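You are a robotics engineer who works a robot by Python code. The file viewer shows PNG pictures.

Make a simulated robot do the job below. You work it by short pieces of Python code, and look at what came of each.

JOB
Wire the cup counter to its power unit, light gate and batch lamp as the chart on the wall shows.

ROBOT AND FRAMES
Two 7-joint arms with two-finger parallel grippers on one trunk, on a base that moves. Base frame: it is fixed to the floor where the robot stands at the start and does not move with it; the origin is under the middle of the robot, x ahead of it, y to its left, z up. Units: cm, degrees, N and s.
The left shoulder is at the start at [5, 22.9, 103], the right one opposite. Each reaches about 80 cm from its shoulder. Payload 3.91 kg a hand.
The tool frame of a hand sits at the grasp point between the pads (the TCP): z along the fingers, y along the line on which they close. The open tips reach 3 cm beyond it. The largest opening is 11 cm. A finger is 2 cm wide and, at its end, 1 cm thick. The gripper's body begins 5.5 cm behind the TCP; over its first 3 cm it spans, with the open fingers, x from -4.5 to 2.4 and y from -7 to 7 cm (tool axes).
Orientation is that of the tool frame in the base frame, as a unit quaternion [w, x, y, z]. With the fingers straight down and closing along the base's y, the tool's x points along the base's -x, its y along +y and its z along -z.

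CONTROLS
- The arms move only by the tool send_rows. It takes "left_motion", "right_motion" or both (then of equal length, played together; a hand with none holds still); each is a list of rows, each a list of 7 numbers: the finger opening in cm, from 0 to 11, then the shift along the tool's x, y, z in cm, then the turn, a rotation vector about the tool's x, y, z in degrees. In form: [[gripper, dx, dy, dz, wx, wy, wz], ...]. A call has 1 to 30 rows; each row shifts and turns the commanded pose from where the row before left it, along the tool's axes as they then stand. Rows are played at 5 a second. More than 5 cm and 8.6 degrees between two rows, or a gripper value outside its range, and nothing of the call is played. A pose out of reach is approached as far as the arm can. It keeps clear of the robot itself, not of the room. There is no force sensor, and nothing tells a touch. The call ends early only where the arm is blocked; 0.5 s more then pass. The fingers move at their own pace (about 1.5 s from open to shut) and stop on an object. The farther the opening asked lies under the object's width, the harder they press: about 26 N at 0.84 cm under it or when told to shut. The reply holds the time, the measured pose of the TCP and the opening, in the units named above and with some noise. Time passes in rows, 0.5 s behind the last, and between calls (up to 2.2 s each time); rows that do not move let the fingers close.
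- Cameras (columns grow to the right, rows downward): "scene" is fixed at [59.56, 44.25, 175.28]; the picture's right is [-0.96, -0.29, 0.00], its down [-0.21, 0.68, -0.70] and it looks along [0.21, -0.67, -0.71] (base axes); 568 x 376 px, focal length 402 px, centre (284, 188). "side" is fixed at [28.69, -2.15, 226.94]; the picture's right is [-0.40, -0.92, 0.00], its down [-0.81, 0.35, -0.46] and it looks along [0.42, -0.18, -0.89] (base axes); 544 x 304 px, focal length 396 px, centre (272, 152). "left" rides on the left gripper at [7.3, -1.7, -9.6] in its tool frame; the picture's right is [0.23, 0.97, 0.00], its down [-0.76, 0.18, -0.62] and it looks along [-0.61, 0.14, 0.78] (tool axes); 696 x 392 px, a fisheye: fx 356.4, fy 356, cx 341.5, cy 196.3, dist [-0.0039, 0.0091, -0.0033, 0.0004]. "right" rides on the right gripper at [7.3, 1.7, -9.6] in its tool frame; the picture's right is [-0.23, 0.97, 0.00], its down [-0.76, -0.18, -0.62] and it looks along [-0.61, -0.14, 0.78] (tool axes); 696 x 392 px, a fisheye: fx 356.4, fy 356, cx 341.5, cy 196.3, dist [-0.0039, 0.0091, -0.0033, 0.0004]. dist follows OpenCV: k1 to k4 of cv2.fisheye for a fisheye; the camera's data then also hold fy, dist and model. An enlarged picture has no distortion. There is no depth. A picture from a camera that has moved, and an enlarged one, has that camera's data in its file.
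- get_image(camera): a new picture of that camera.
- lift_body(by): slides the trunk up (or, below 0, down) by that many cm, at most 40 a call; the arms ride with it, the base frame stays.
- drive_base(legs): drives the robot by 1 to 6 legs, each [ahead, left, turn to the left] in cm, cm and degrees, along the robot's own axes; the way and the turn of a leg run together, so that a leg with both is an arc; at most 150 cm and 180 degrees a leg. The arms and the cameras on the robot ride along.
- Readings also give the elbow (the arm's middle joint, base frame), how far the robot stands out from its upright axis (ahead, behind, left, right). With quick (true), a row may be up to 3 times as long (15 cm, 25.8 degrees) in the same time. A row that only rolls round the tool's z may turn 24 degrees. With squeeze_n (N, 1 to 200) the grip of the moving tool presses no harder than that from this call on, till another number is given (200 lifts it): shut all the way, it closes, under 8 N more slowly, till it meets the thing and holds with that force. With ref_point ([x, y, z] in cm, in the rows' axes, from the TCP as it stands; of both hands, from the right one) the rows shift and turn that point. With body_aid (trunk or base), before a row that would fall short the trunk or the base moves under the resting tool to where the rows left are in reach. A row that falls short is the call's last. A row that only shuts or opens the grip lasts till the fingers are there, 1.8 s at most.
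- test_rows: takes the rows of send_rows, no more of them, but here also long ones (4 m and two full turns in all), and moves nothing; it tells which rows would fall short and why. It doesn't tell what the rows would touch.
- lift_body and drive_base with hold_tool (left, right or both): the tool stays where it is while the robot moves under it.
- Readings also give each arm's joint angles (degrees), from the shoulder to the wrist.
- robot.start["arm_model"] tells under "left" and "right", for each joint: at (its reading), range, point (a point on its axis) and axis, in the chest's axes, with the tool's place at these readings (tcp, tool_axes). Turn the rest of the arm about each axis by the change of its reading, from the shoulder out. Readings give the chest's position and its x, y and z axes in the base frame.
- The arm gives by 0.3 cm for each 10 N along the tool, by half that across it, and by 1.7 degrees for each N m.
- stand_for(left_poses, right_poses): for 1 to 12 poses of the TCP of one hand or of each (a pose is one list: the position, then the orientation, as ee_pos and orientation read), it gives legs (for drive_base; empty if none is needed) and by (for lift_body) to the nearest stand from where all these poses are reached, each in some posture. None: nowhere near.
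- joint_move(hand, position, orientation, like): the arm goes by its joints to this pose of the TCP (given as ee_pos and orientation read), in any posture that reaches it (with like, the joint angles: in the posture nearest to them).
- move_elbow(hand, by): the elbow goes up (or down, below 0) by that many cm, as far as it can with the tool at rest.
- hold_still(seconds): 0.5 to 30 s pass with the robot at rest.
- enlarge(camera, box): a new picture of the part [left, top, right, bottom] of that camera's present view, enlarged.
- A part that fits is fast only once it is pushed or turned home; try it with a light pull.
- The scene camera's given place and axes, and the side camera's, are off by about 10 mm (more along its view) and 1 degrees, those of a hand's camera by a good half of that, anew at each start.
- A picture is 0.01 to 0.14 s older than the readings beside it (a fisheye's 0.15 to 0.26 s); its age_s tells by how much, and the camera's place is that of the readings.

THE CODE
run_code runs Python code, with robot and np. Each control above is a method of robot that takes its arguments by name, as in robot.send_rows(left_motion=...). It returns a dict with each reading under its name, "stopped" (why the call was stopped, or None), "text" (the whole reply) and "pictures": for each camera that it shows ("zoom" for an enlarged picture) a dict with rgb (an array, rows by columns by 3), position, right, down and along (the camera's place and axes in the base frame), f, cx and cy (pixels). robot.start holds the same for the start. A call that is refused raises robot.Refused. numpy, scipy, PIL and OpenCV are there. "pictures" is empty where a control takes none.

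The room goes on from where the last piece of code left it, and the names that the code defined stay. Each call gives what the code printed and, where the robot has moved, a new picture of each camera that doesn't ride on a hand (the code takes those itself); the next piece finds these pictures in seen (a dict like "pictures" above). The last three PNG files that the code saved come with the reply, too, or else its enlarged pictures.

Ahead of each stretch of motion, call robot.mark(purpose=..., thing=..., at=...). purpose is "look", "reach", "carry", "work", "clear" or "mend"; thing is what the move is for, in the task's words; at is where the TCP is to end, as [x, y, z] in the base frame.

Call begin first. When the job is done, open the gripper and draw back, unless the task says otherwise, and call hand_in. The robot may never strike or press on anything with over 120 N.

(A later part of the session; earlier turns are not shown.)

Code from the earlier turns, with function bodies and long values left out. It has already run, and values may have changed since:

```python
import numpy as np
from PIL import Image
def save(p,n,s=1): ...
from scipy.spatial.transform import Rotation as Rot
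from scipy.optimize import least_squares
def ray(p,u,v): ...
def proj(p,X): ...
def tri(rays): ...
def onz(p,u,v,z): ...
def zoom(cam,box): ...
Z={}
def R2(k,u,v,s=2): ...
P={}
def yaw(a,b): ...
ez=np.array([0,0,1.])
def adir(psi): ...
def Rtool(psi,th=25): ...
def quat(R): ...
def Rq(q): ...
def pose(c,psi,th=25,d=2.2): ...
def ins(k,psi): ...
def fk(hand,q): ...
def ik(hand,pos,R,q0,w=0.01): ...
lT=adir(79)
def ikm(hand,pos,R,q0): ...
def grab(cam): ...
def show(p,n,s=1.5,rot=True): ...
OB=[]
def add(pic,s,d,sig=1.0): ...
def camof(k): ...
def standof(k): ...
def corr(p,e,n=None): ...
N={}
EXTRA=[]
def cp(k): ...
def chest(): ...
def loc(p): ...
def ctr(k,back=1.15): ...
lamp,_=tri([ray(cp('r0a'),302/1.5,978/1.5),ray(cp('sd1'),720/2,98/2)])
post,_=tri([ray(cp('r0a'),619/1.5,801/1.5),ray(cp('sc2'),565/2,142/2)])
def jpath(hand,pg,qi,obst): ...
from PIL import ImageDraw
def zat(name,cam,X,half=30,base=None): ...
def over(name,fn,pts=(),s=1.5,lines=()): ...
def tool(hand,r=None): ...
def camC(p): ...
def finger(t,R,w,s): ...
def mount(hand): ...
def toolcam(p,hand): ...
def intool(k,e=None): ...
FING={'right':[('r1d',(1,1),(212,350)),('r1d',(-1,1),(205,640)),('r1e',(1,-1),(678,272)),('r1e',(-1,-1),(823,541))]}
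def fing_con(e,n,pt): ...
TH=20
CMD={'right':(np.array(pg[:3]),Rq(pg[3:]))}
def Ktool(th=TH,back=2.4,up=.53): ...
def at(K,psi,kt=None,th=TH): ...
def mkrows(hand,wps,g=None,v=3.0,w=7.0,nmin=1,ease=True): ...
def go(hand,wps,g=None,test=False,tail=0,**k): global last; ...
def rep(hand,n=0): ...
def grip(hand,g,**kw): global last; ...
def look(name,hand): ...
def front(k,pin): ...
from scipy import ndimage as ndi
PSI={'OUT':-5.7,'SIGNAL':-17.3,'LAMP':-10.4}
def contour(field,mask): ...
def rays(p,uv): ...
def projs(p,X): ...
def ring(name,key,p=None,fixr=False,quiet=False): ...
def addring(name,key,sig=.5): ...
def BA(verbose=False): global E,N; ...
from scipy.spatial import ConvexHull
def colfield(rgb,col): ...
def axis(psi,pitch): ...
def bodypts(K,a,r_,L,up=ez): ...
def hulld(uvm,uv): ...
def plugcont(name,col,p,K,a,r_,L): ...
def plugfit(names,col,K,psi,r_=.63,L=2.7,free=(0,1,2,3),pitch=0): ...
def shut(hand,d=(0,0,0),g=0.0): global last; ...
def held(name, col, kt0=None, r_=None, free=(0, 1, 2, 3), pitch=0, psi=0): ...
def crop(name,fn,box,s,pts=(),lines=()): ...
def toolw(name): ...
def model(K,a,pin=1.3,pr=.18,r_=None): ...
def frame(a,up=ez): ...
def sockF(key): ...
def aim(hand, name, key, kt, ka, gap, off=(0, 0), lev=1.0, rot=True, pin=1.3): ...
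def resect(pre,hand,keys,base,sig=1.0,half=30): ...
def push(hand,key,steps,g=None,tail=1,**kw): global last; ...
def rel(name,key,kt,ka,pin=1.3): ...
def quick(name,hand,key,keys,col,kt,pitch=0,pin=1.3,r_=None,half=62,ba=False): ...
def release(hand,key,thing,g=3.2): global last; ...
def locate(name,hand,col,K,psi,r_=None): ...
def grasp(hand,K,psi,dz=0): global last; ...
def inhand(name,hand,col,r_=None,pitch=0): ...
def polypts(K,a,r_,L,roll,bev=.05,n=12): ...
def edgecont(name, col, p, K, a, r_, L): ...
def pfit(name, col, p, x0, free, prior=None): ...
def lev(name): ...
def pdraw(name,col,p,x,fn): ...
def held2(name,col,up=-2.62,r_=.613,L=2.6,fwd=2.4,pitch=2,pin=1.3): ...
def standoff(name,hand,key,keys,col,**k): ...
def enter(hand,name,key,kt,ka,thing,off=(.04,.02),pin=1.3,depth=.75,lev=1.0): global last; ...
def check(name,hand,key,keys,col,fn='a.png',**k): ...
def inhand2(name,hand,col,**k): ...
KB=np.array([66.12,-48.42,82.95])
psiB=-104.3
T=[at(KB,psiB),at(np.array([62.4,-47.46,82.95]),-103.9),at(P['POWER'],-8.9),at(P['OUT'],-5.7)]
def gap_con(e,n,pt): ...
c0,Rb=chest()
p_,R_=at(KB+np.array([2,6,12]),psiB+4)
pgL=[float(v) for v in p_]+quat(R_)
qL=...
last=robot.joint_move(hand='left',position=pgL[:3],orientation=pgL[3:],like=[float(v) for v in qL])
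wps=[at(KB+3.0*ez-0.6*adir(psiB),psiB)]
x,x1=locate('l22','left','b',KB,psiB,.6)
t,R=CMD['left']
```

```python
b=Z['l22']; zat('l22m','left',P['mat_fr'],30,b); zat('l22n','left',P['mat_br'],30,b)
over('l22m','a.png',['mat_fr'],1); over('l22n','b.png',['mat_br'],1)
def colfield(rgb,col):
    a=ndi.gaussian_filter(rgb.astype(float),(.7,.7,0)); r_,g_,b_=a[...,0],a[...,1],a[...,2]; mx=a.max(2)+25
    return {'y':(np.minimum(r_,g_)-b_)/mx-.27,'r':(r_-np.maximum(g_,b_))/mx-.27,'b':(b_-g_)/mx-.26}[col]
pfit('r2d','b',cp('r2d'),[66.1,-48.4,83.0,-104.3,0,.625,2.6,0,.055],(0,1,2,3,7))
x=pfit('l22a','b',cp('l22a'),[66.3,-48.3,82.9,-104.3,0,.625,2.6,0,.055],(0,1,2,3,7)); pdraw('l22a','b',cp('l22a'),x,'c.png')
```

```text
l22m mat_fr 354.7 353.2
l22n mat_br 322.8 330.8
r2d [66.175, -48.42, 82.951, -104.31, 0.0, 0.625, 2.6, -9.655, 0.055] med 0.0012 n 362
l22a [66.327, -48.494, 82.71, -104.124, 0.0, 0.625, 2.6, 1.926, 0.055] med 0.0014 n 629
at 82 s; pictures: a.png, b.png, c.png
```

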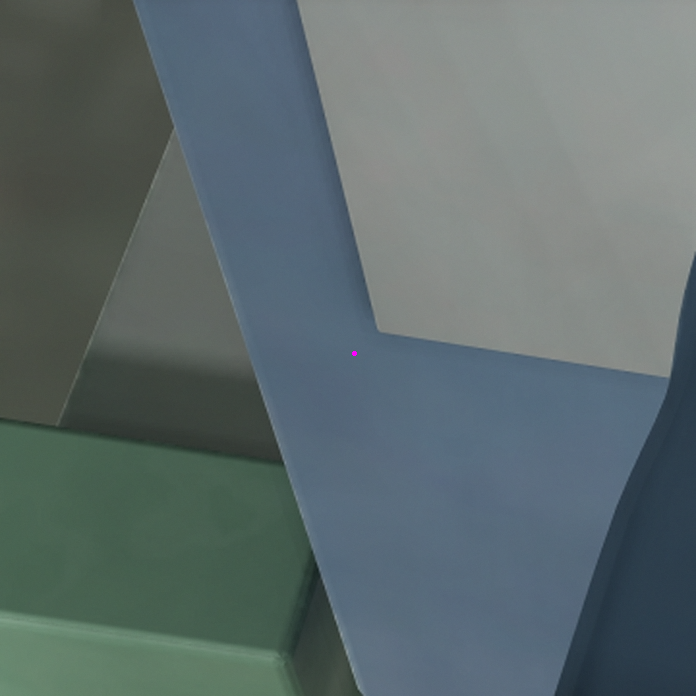

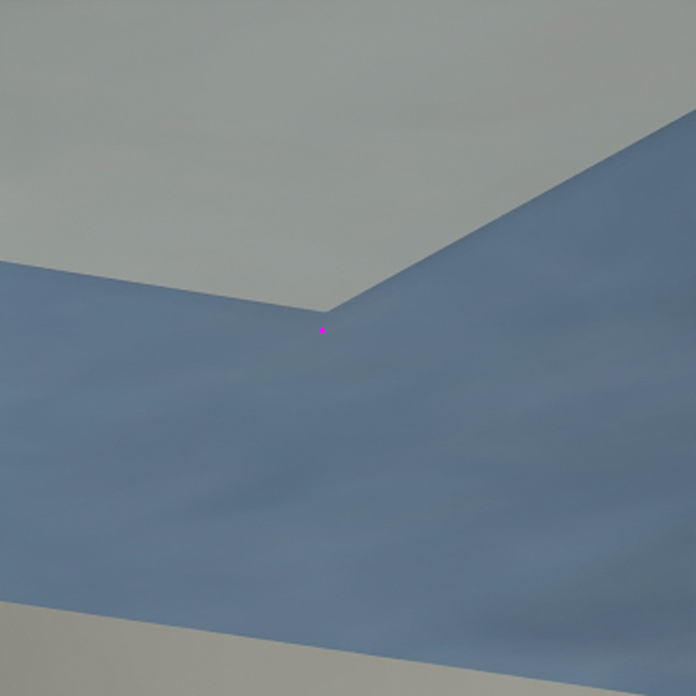

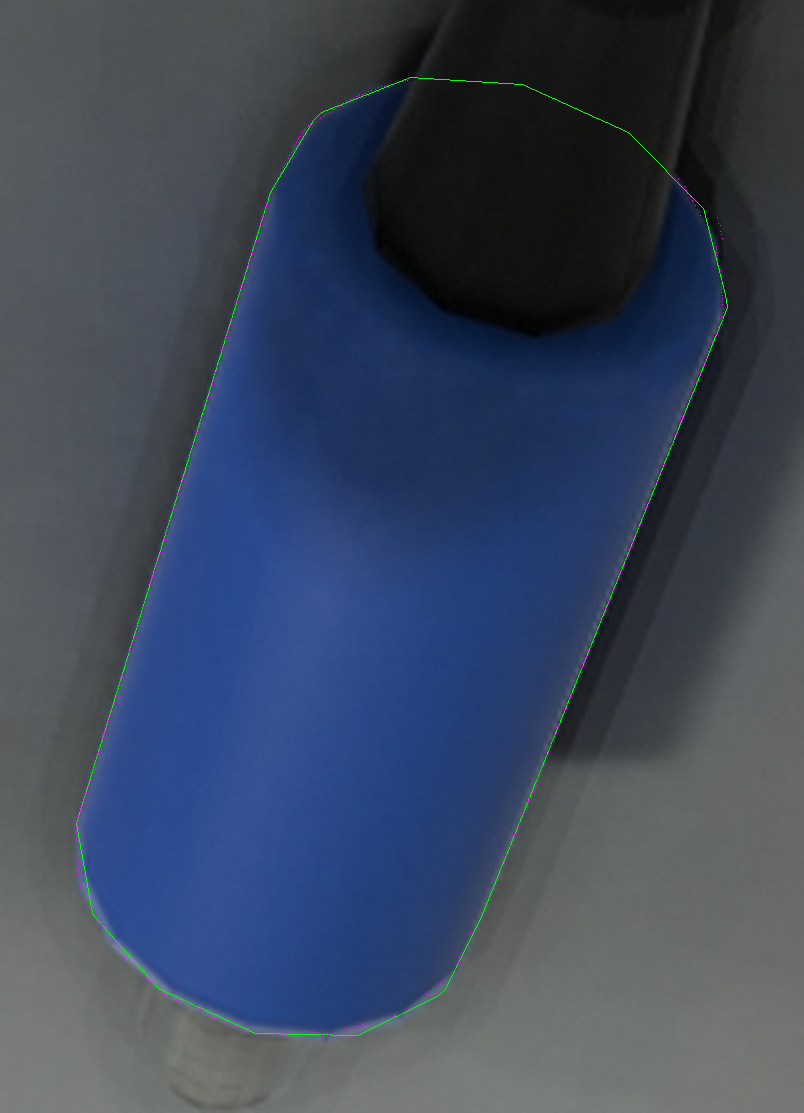

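```python
add('l22m',1,{'mat_fr':(378,332)},1.2); add('l22n',1,{'mat_br':(325,313)},1.2); BA(); print(N[standof('l22')])
x=pfit('l22a','b',cp('l22a'),[66.3,-48.3,82.9,-104.3,0,.625,2.6,0,.055],(0,1,2,3,7)); t,R=toolw('l22a'); print('tool-cmd',t-CMD['left'][0],'K in cmd frame',x[:3]-(t-CMD['left'][0]))
KB=np.array([66.32,-48.38,82.94]); psiB=-104.1
grasp('left',KB,psiB)
def held2(name,col,up=-2.62,r_=.613,L=2.6,fwd=2.4,pitch=2,pin=1.3):
    p=lev(name); R0=Rtool(0,TH); uv=edgecont(name,col,p,np.array([fwd,0,up]),axis(0,pitch),r_,L); sc_=15/p['f']/.008; sg=1 if camof(name)=='right' else -1
    def K_(y): return np.array([y[0],y[1],up+.008*y[3]])
    def d(y,uv): return hulld(projs(p,polypts(K_(y),axis(y[2],y[3]),r_,L,0,.055,48)),uv)*sc_
    def f(y): return np.r_[d(y,uv),[y[2]/.7,(y[1]-.015*sg)/.03]*5]
    y=np.array([fwd,0,0,pitch])
    c=projs(p,[[fwd-1.9,.6*sg,up],[fwd,.0,up+.62]]); cut=(uv[:,1]>c[0,1])&(sg*(uv[:,0]-c[1,0])>.1*p['f']/15)&(uv[:,1]<c[1,1]-.06*p['f']/15); uv=uv[~cut]
    for loss,fs in(('soft_l1',2),('cauchy',2),('cauchy',1.2)): s=least_squares(f,y,loss=loss,f_scale=fs); y=s.x
    a_=axis(y[2],y[3]); print(name,'held2',np.round(K_(y),3).tolist(),'yaw %.1f pitch %.1f'%tuple(y[2:]),'tip',np.round(K_(y)+pin*a_,3).tolist(),'med %.3f n %d'%(np.median(np.abs(s.fun))*.008,len(uv))); return R0.T@K_(y),R0.T@a_
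kt,ka=inhand2('l23','left','b',pin=.9); t,R=toolw('l23a'); over('l23a','a.png',[],1.5,lines=model(t+R@kt,R@ka,.9,.27,.613))
pfit('l23a','b',lev('l23a'),[2.4,0,-2.62,0,0,.625,2.6,0,.055],(0,1,2,3,7))
```

```text
rms 0.33 bad []
left [-0.4  -0.13 -0.04 -0.19 -0.68 -0.  ] [0.05 0.07 0.09 0.12 0.09 0.07]
right [-0.11  0.06  0.26  0.27 -0.45 -0.02] [0.03 0.07 0.07 0.1  0.07 0.06]
[-0.07  0.11 -0.13 -0.07 -0.02 -0.05]
l22a [66.247, -48.462, 82.892, -104.068, 0.0, 0.625, 2.6, 1.573, 0.055] med 0.0014 n 629
tool-cmd [-0.1  -0.01 -0.01] K in cmd frame [ 66.35 -48.45  82.9 ]
7 rows t 84.3 stopped None cmd [ 66.93 -45.97  85.57] err [0.07 0.02 0.01] rot [ 0.13 -0.04 -0.1 ] grip 1.06 
  q [79.3, -14.3, -95.9, 69.3, 81.4, -63.4, 0.6] el [74.37, -10.41, 107.26] chest [37.56, -11.3, 112.8]
cam-tool err [-0.15 -0.25 -0.02] [ 0.1   0.02 -0.07]
l23a held2 [2.505, 0.601, -2.537] yaw 13.3 pitch 10.4 tip [3.366, 0.804, -2.375] med 0.008 n 399
l23a [2.45, 0.56, -2.814, 12.511, 0.0, 0.625, 2.6, 10.554, 0.055] med 0.0075 n 399
at 84 s; pictures: scene, side, a.png
```

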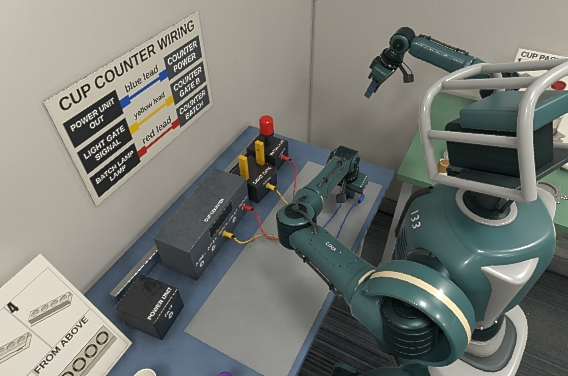

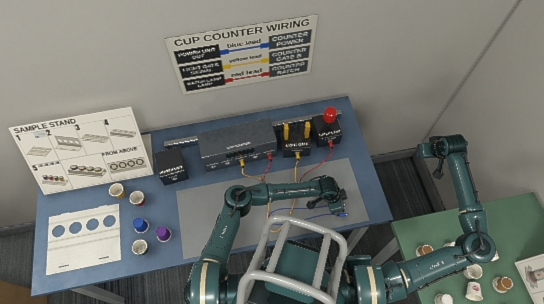

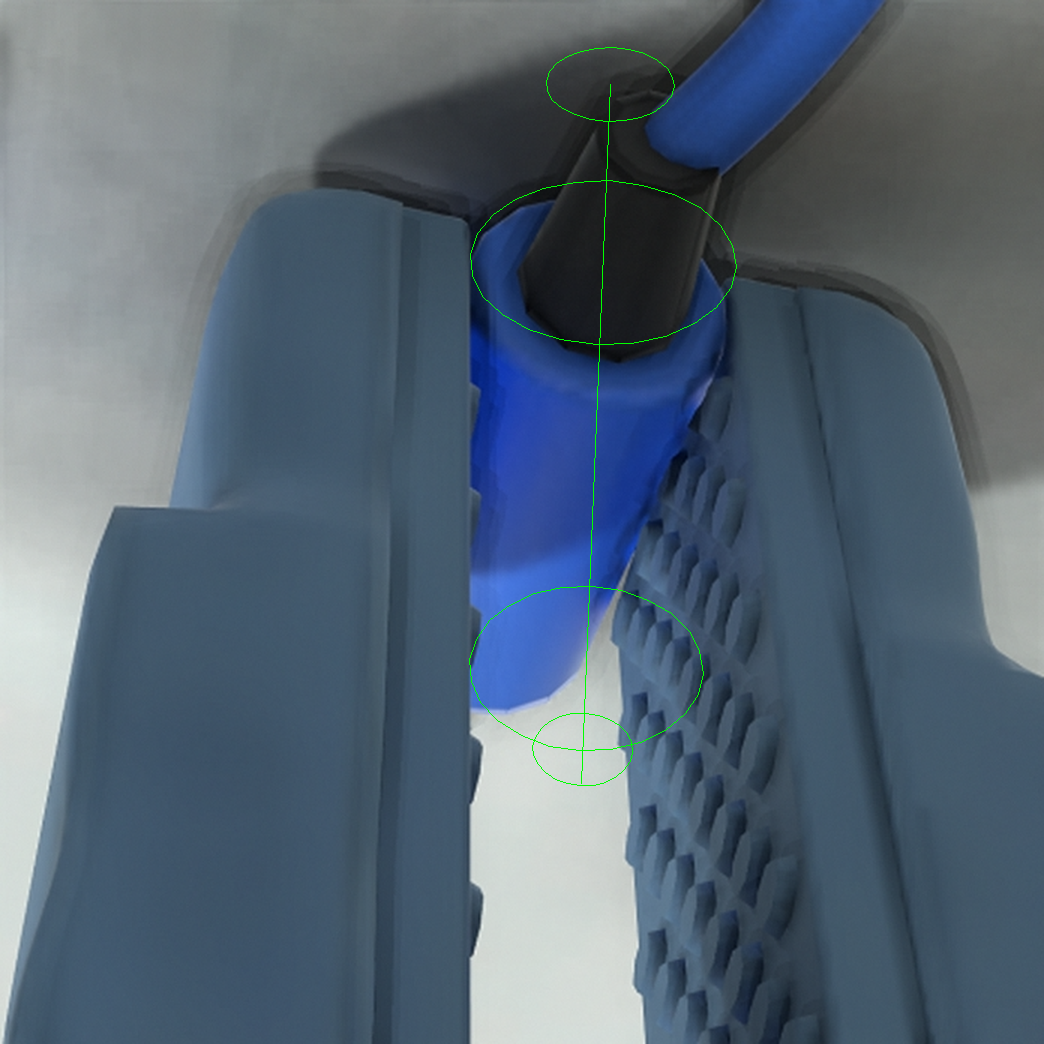

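```python
def held2(name,col,up=-2.62,r_=.613,L=2.6,fwd=2.4,pitch=1,pin=1.3,fn=None):
    p=lev(name); R0=Rtool(0,TH); uv=edgecont(name,col,p,np.array([fwd,0,up]),axis(0,pitch),r_,L); sc_=15/p['f']/.008; sg=1 if camof(name)=='right' else -1
    e=projs(p,[R0@np.array([1,.63*sg,3]),R0@np.array([1,.63*sg,-1])]); d_=(e[1]-e[0])/np.linalg.norm(e[1]-e[0]); n_=np.array([d_[1],-d_[0]])*sg
    uv=uv[((uv-e[0])@n_<-.17*p['f']/14)|((uv-e[0])@d_<.1*p['f']/14)]
    def K_(y): return np.array([y[0],y[1],up+.008*y[3]])
    def f(y,c):
        d=hulld(projs(p,polypts(K_(y),axis(y[2],y[3]),r_,L,0,.055,48)),uv)*sc_
        return np.r_[np.sign(d)*c*np.sqrt(np.log1p((d/c)**2)),y[2]/.25,y[1]/.015]
    y=np.array([fwd,0,0,pitch])
    for c in (12,5,2,1.2): s=least_squares(f,y,args=(c,)); y=s.x
    a_=axis(y[2],y[3]); print(name,'held2',np.round(K_(y),3).tolist(),'yaw %.1f pitch %.1f'%tuple(y[2:]),'tip',np.round(K_(y)+pin*a_,3).tolist(),'med %.3f n %d'%(np.median(np.abs(s.fun))*.008,len(uv)))
    if fn:
        s=3; m=projs(p,polypts(K_(y),a_,r_,L,0,.055,48)); lo=np.floor(m.min(0)-25).astype(int); hi=np.ceil(m.max(0)+25).astype(int)
        im=Image.fromarray(Z[name]['rgb']).crop((*lo,*hi)); im=im.resize((im.width*s,im.height*s),Image.BICUBIC); d=ImageDraw.Draw(im)
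        h=m[ConvexHull(m).vertices]; d.line([tuple((q-lo)*s) for q in list(h)+[h[0]]],fill=(0,255,0))
        for q in uv: u,v=(q-lo)*s; d.ellipse([u-1,v-1,u+1,v+1],fill=(255,0,255))
        im.save(fn)
    return R0.T@K_(y),R0.T@a_
held2('r30a','r'); held2('r14a','y'); kt,ka=held2('l23a','b',pin=.9,fn='a.png')
```

```text
r30a held2 [2.484, 0.016, -2.621] yaw -0.2 pitch -0.1 tip [3.784, 0.012, -2.624] med 0.003 n 217
r14a held2 [2.313, -0.001, -2.612] yaw -0.7 pitch 1.0 tip [3.613, -0.017, -2.589] med 0.003 n 251
l23a held2 [2.353, -0.039, -2.628] yaw -0.5 pitch -1.1 tip [3.253, -0.047, -2.645] med 0.006 n 188
at 84 s; pictures: a.png
```

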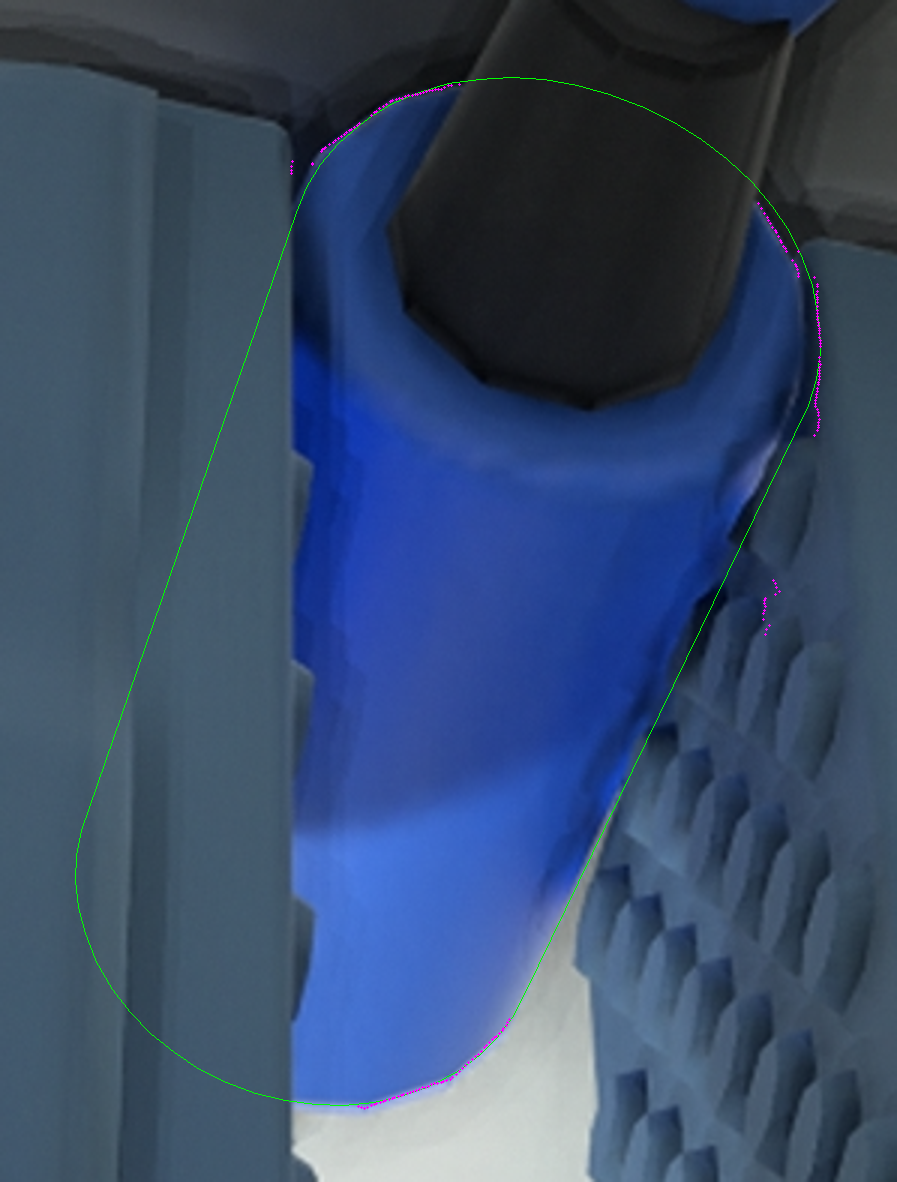

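```python
key='POWER'; a=adir(PSI[key]); S=P[key]; l_=adir(PSI[key]+90)
wps=[at(KB+np.array([1,2.5,4]),psiB+5,kt),at([74,-30,90.5],-72,kt),at([85,-15,90],-35,kt),at(S-5.2*a+.8*ez-1.8*l_,-13,kt,19.5),at(S-2.1*a-.25*l_,PSI[key],kt,19)]
go('left',wps,test=True,v=3.2)
robot.mark(purpose='carry',thing='blue lead, first plug to counter POWER',at=[float(v) for v in wps[-1][0]])
go('left',wps,tail=3,v=3.2)
b=look('l24','left'); over('l24','a.png',['POWER','GATEA','FAULT','OUT']); zat('l24a','left',S-2*a,62,b); over('l24a','b.png',['POWER'])
zat('sc20','scene',S-2*a,32); over('sc20','c.png',['POWER'],2)
```

```text
19 every row is in reach
22 rows t 88.8 stopped None cmd [94.82 -7.48 88.98] err [ 0.07 -0.02 -0.08] rot [-0.31 -0.03  0.11] grip 1.06 
  q [87.2, 47.8, -97.3, 101.2, 68.3, -73.9, 68.9] el [78.9, 20.99, 111.54] chest [37.78, -11.26, 112.86]
cam-tool err [ 0.09 -0.1   0.04] [-0.24 -0.06  0.09]
l24 POWER 517.0 292.9
l24 GATEA 346.7 262.4
l24 FAULT 74.9 214.2
l24 OUT 888.0 340.9
l24a POWER 440.4 721.4
sc20 POWER 497.1 349.6
at 90 s; pictures: scene, side, a.png, b.png, c.png
```

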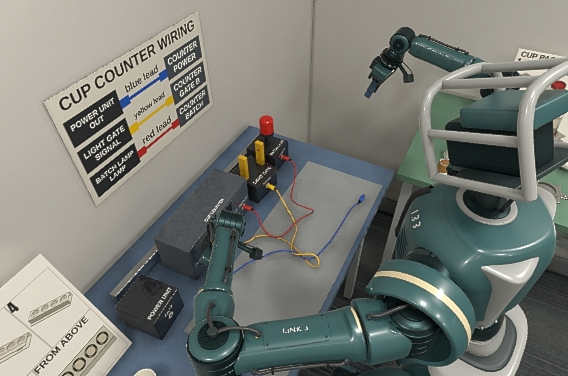

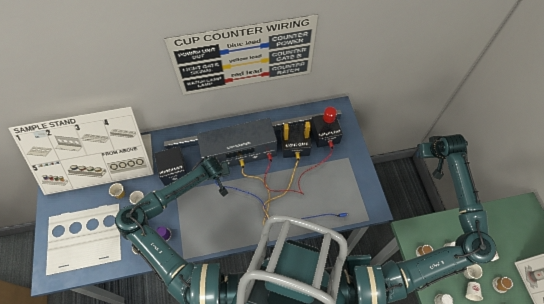

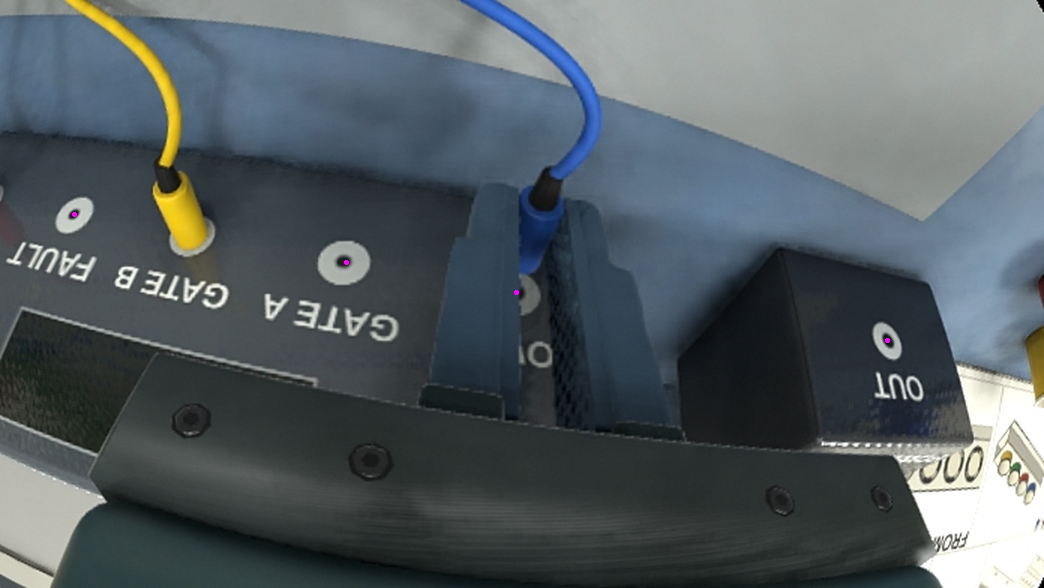

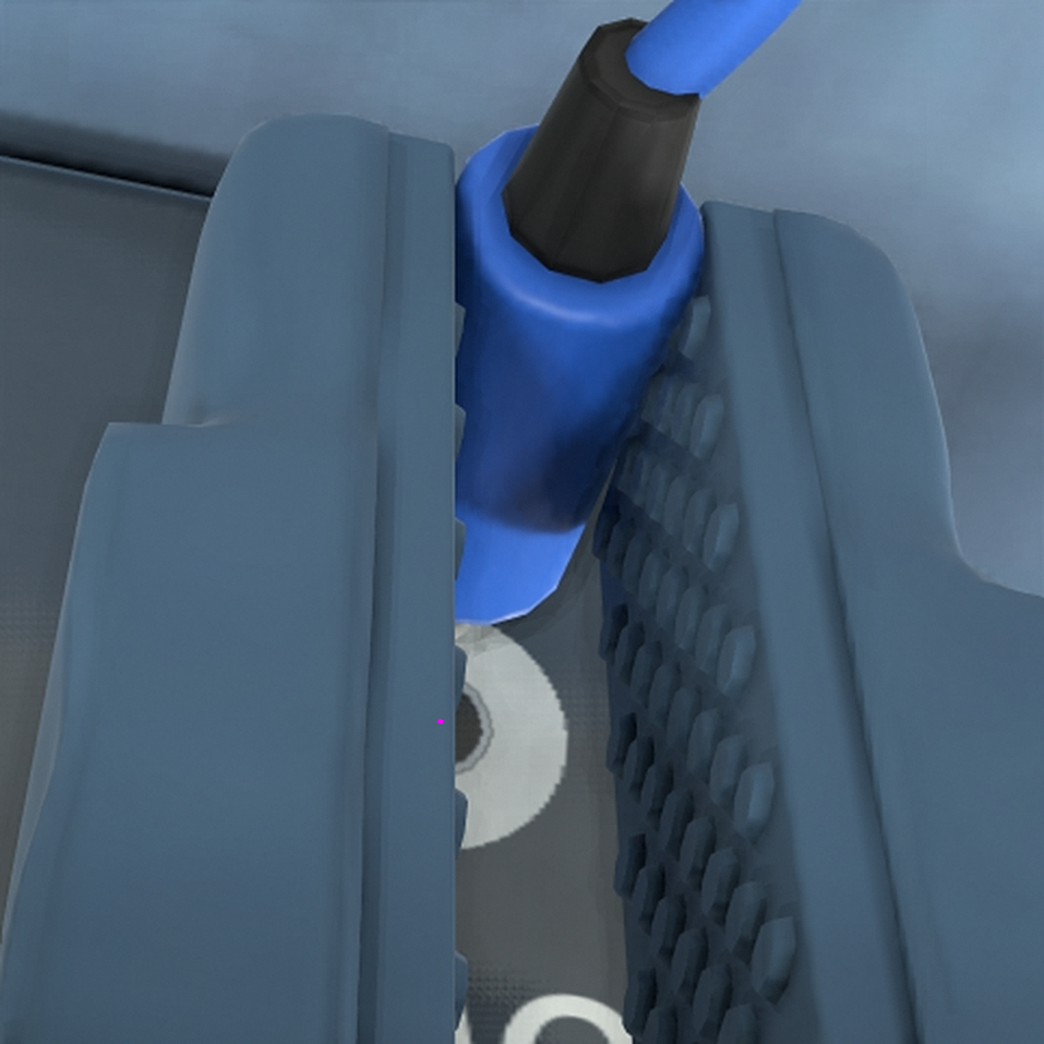

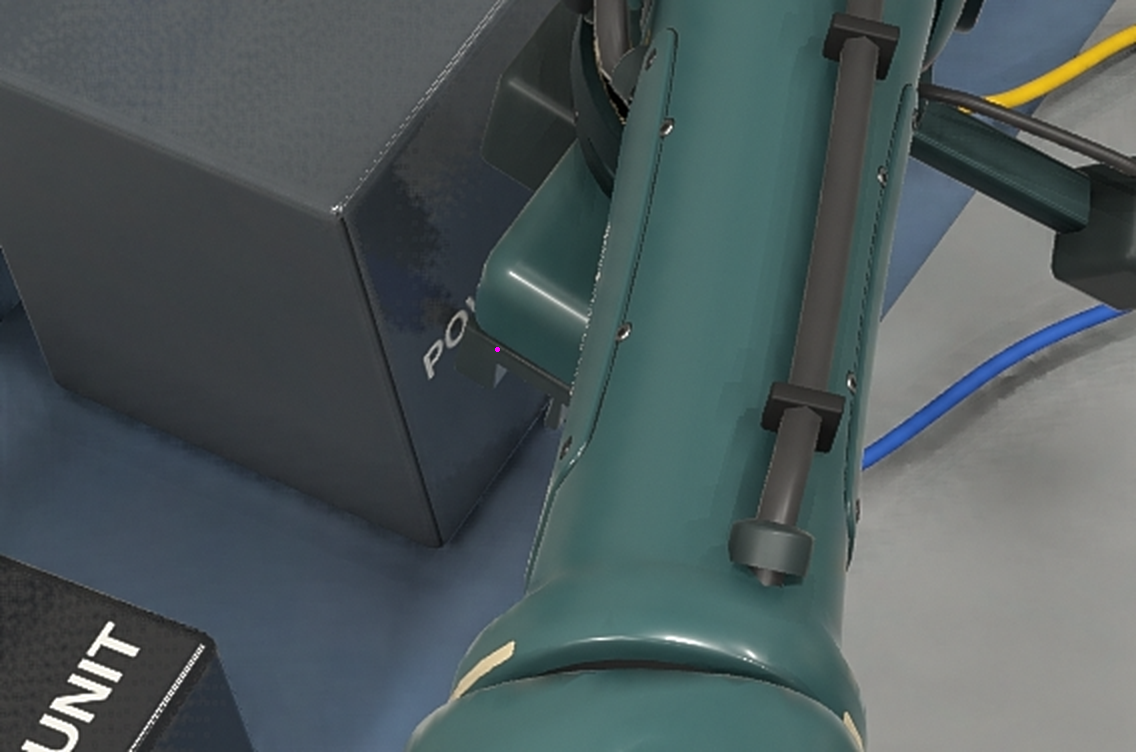

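```python
kt,ka=standoff('l24','left',key,['GATEA','FAULT','OUT'],'b',pin=.9,fn='c.png'); print(N[standof('l24')])
pfit('l24a','b',lev('l24a'),[2.35,0,-2.62,0,0,.625,2.6,0,.055],(0,1,2,4,7))
```

```text
cam-tool err [ 0.09 -0.09  0.05] [-0.23 -0.06  0.09]
l24 POWER 516.8 292.6
l24 GATEA 346.6 262.2
l24 FAULT 75.0 214.0
l24 OUT 887.9 340.7
l24GATEA GATEA left -0.075 up 0.039 r 0.854 inl 1.00
l24FAULT FAULT left -0.004 up 0.055 r 0.849 inl 1.00
l24OUT OUT left -0.048 up 0.026 r 0.857 inl 1.00
l24a POWER left -0.025 up 0.036 r 0.815 inl 0.57
rms 0.38 bad []
left [-0.37 -0.14 -0.03 -0.19 -0.75  0.01] [0.04 0.07 0.08 0.11 0.08 0.06]
right [-0.12  0.05  0.27  0.26 -0.43 -0.02] [0.03 0.07 0.07 0.1  0.06 0.05]
l24a held2 [2.379, -0.034, -2.619] yaw -0.9 pitch 0.1 tip [3.279, -0.048, -2.617] med 0.004 n 181
front rel socket [-1.99 -0.27  0.05] tip [-1.09 -0.29  0.04] yaw -1.0 pitch -0.8 tool-cmd [ 0.09 -0.05  0.03]
l24a POWER left -0.014 up 0.002 r 0.802 inl 0.57
l24a POWER 421.0 749.7
[ 0.04 -0.01  0.01  0.01 -0.05  0.03]
l24a [2.348, -0.01, -2.627, 0.0, -1.041, 0.625, 2.6, 24.392, 0.055] med 0.0286 n 374
at 90 s; pictures: a.png, c.png, b.png
```

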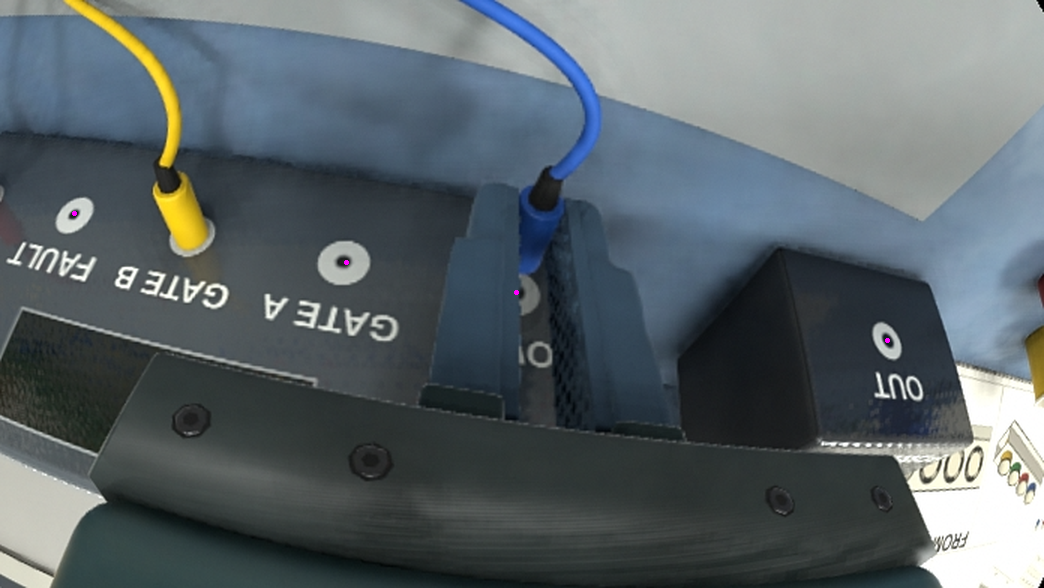

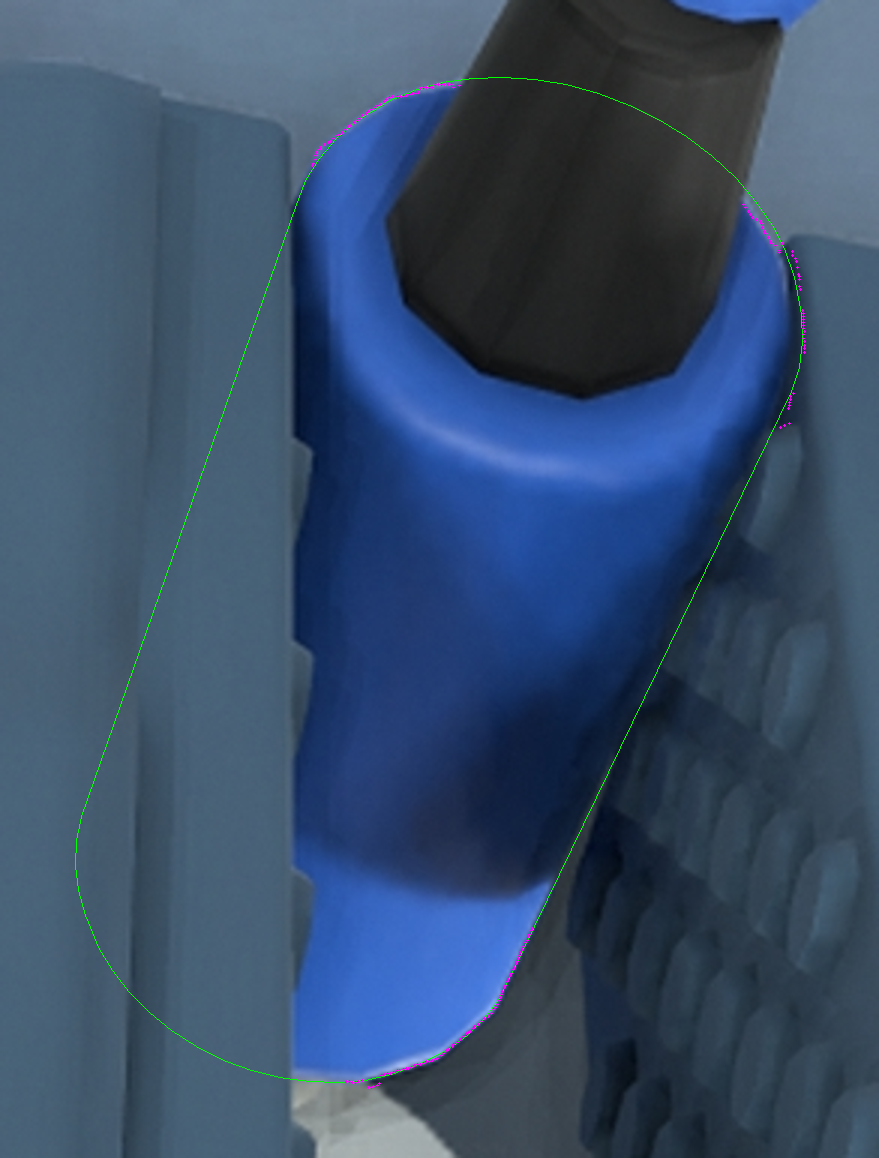

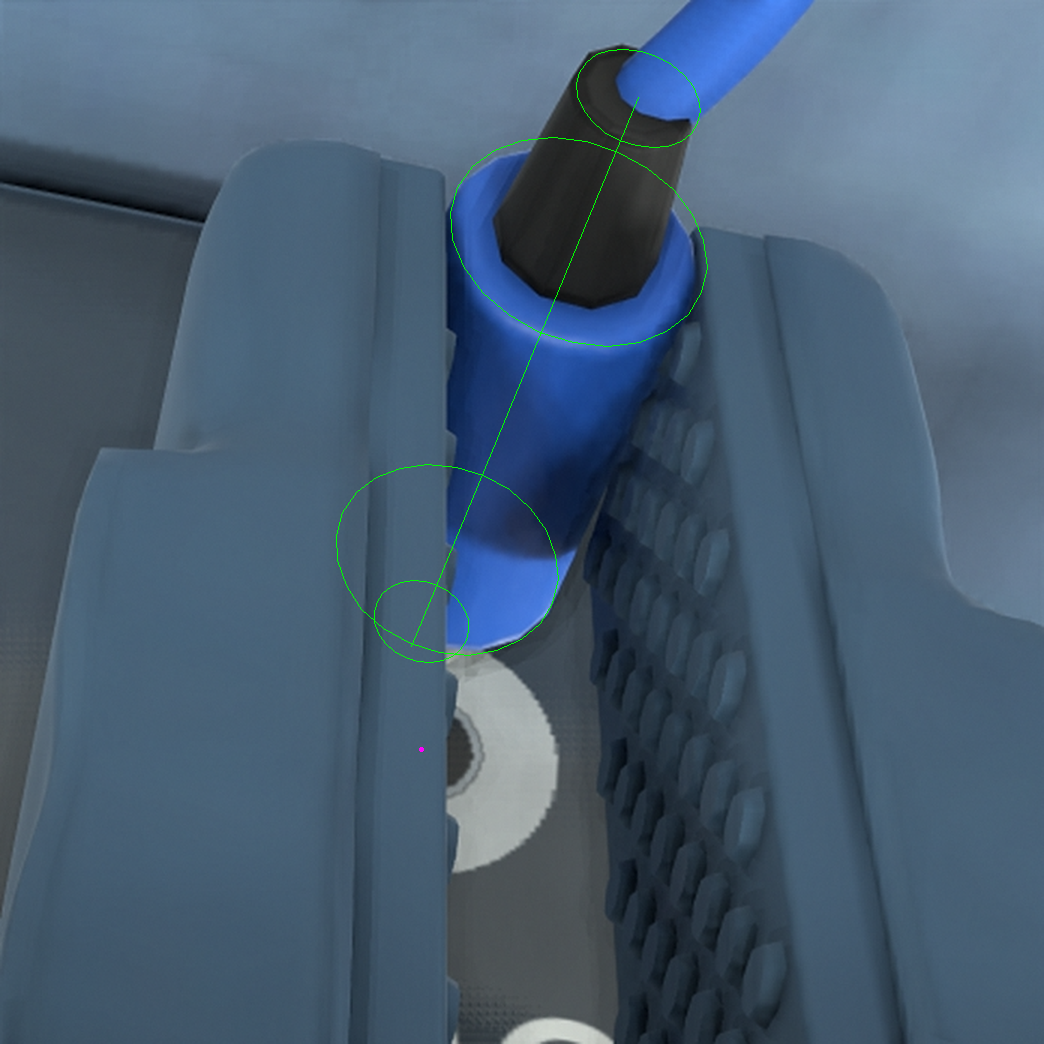

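```python
def addring(name,key,sig=.5):
    X,uv,r_=ring(name,key,fixr=name.endswith('a') and len(name)<5); OB[:]=[o for o in OB if not(o[0]==key and o[1]==name)]; OB.append((key,name,uv[0],uv[1],sig))
RINGR=.855
addring('l24a','POWER',1.5); BA()
kt,ka=held2('l24a','b',pin=.9); R0=Rtool(0,TH); ka=R0.T@axis(-.3,-.3)
enter('left','l24a',key,kt,ka,'blue plug into counter POWER',off=(0,.02),pin=.9,depth=.62)
check('l25','left',key,['GATEA','FAULT','OUT'],'b',pin=.9)
```

```text
l24a POWER left -0.020 up 0.002 r 0.802 inl 0.57
rms 0.33 bad []
left [-0.36 -0.14 -0.03 -0.19 -0.77  0.  ] [0.04 0.07 0.08 0.11 0.08 0.06]
right [-0.12  0.05  0.28  0.26 -0.44 -0.02] [0.03 0.07 0.07 0.1  0.06 0.05]
l24a held2 [2.377, -0.032, -2.619] yaw -0.9 pitch 0.1 tip [3.277, -0.046, -2.618] med 0.004 n 182
tip rel socket [-1.09 -0.25  0.03] yaw -0.4 pitch -1.3 tool-cmd [ 0.08 -0.05  0.03]
7 rows t 91.4 stopped None cmd [96.49 -7.51 88.89] err [-0.3  -0.11 -0.  ] rot [-0.09  0.28  0.11] grip 1.06 
  q [86.8, 47.2, -96.9, 98.4, 67.9, -72.8, 67.4] el [78.84, 20.88, 111.45] chest [37.73, -11.32, 112.96]
cam-tool err [-0.24 -0.08 -0.18] [0.02 0.42 0.12]
l25a held2 [2.424, -0.003, -2.598] yaw -0.6 pitch 2.8 tip [3.323, -0.012, -2.554] med 0.004 n 148
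front rel socket [-0.61  0.01  0.  ] tip [0.29 0.   0.04] yaw -0.4 pitch 2.7 tool-cmd [-0.27 -0.04  0.01]
at 91 s; pictures: scene, side, a.png
```

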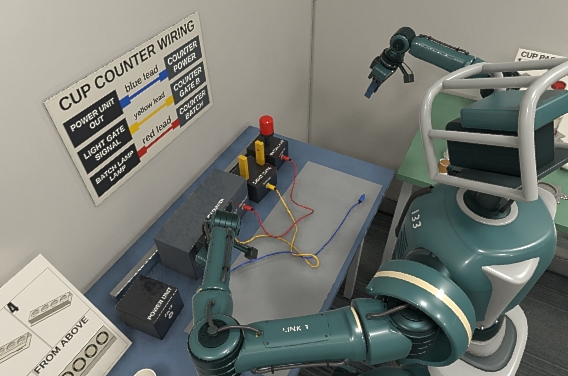

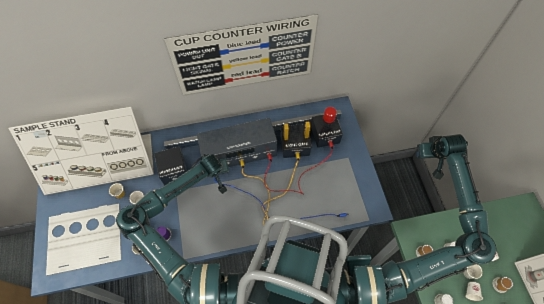

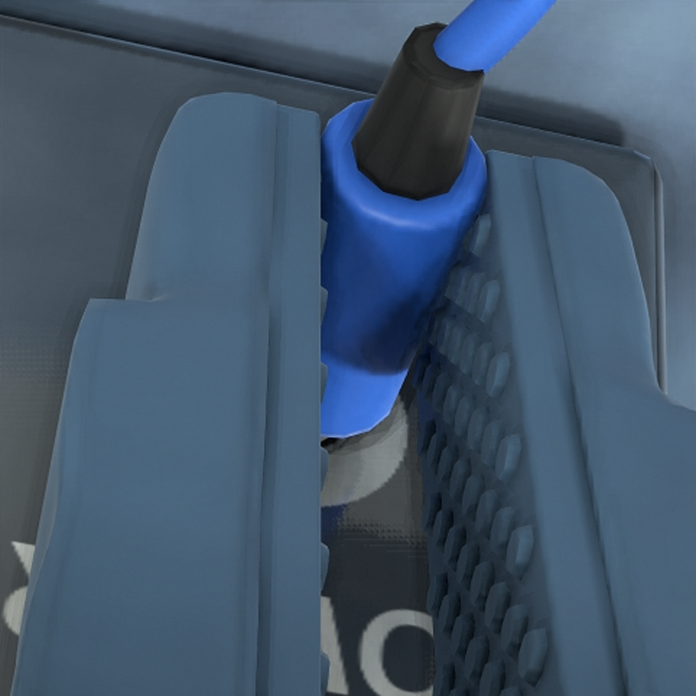

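```python
push('left',key,[(.25,0,.05),(.3,0,0),(.3,0,0),(.2,0,0)])
check('l26','left',key,['GATEA','FAULT','OUT'],'b',pin=.9)
```

```text
5 rows t 92.5 stopped None cmd [97.53 -7.67 88.94] err [-0.64 -0.07 -0.05] rot [-0.25  1.23  0.12] grip 1.06 
  q [86.7, 46.2, -96.6, 95.9, 69.3, -73.1, 65.5] el [79.13, 20.58, 111.11] chest [37.56, -11.21, 112.9]
cam-tool err [-0.78 -0.11 -0.13] [-0.25  1.22  0.14]
l26a held2 [2.424, -0.006, -2.6] yaw -0.6 pitch 2.6 tip [3.323, -0.015, -2.559] med 0.005 n 157
front rel socket [-0.01  0.01  0.02] tip [ 0.89 -0.    0.04] yaw -0.5 pitch 1.7 tool-cmd [-0.69 -0.05  0.01]
at 93 s; pictures: scene, side, a.png
```

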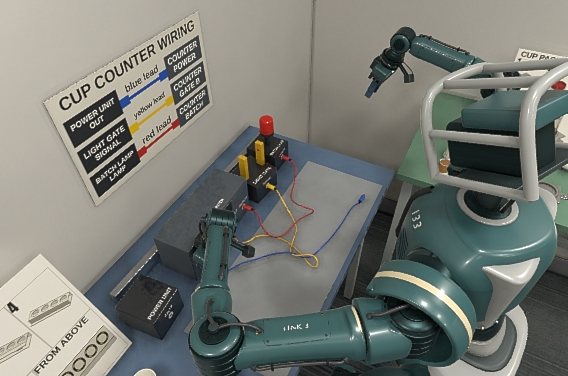

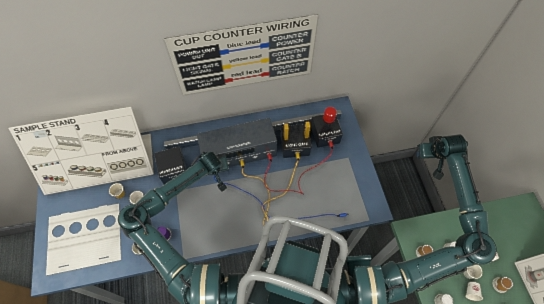

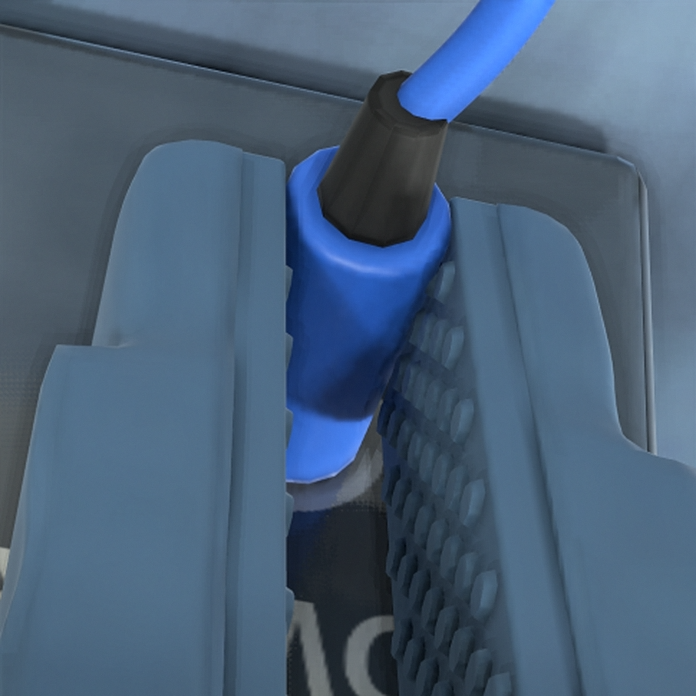

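```python
push('left',key,[(.2,0,0)])
check('l27','left',key,['GATEA','FAULT','OUT'],'b',pin=.9)
robot.mark(purpose='work',thing='blue plug in POWER, light pull to check',at=[float(v) for v in CMD['left'][0]-1.08*a])
push('left',key,[(-.55,0,0),(-.38,0,0),(-.15,0,0)])
check('l28','left',key,['GATEA','FAULT','OUT'],'b','b.png',pin=.9)
zat('sc21','scene',P['b2_back'],32); zat('sd21','side',P['b2_back'],26)
for nm in('sc21','sd21'): pfit(nm,'b',cp(nm),[62.45,-47.45,82.97,-104,0,.625,2.6,0,.055],(0,1,3))
Z['sc22']=zoom('scene',[220,170,380,290]); save(Z['sc22'],'c.png',2)
```

```text
2 rows t 93.1 stopped None cmd [97.73 -7.7  88.94] err [-0.75  0.05 -0.06] rot [-0.22  1.35  0.24] grip 1.06 
  q [86.7, 46.1, -96.5, 95.6, 69.5, -73.0, 65.1] el [79.13, 20.58, 111.11] chest [37.53, -11.21, 112.9]
cam-tool err [-0.76 -0.04 -0.06] [-0.06  1.35  0.23]
l27a held2 [2.415, -0.012, -2.606] yaw -0.2 pitch 1.8 tip [3.314, -0.015, -2.578] med 0.004 n 150
front rel socket [ 0.   -0.    0.02] tip [ 0.9  -0.    0.03] yaw -0.0 pitch 0.7 tool-cmd [-0.86 -0.05  0.03]
4 rows t 94.0 stopped None cmd [96.66 -7.54 88.94] err [ 0.08 -0.08 -0.1 ] rot [0.12 0.04 0.08] grip 1.07 
  q [86.5, 47.0, -96.4, 97.4, 67.6, -72.5, 66.6] el [78.56, 20.49, 111.29] chest [37.78, -11.29, 112.98]
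cam-tool err [ 0.22 -0.01 -0.09] [-0.05  0.1   0.06]
l28a held2 [2.4, -0.012, -2.607] yaw -0.2 pitch 1.6 tip [3.3, -0.015, -2.581] med 0.004 n 143
front rel socket [ 0.04 -0.01  0.03] tip [ 0.94 -0.01  0.05] yaw -0.1 pitch 1.8 tool-cmd [ 0.22 -0.06 -0.02]
sc21 [62.363, -47.406, 82.97, -104.11, 0.0, 0.625, 2.6, 0.0, 0.055] med 0.0045 n 84
sd21 [62.315, -47.468, 82.97, -104.399, 0.0, 0.625, 2.6, 15.0, 0.055] med 0.0100 n 105
at 94 s; pictures: scene, side, a.png, b.png, c.png
```

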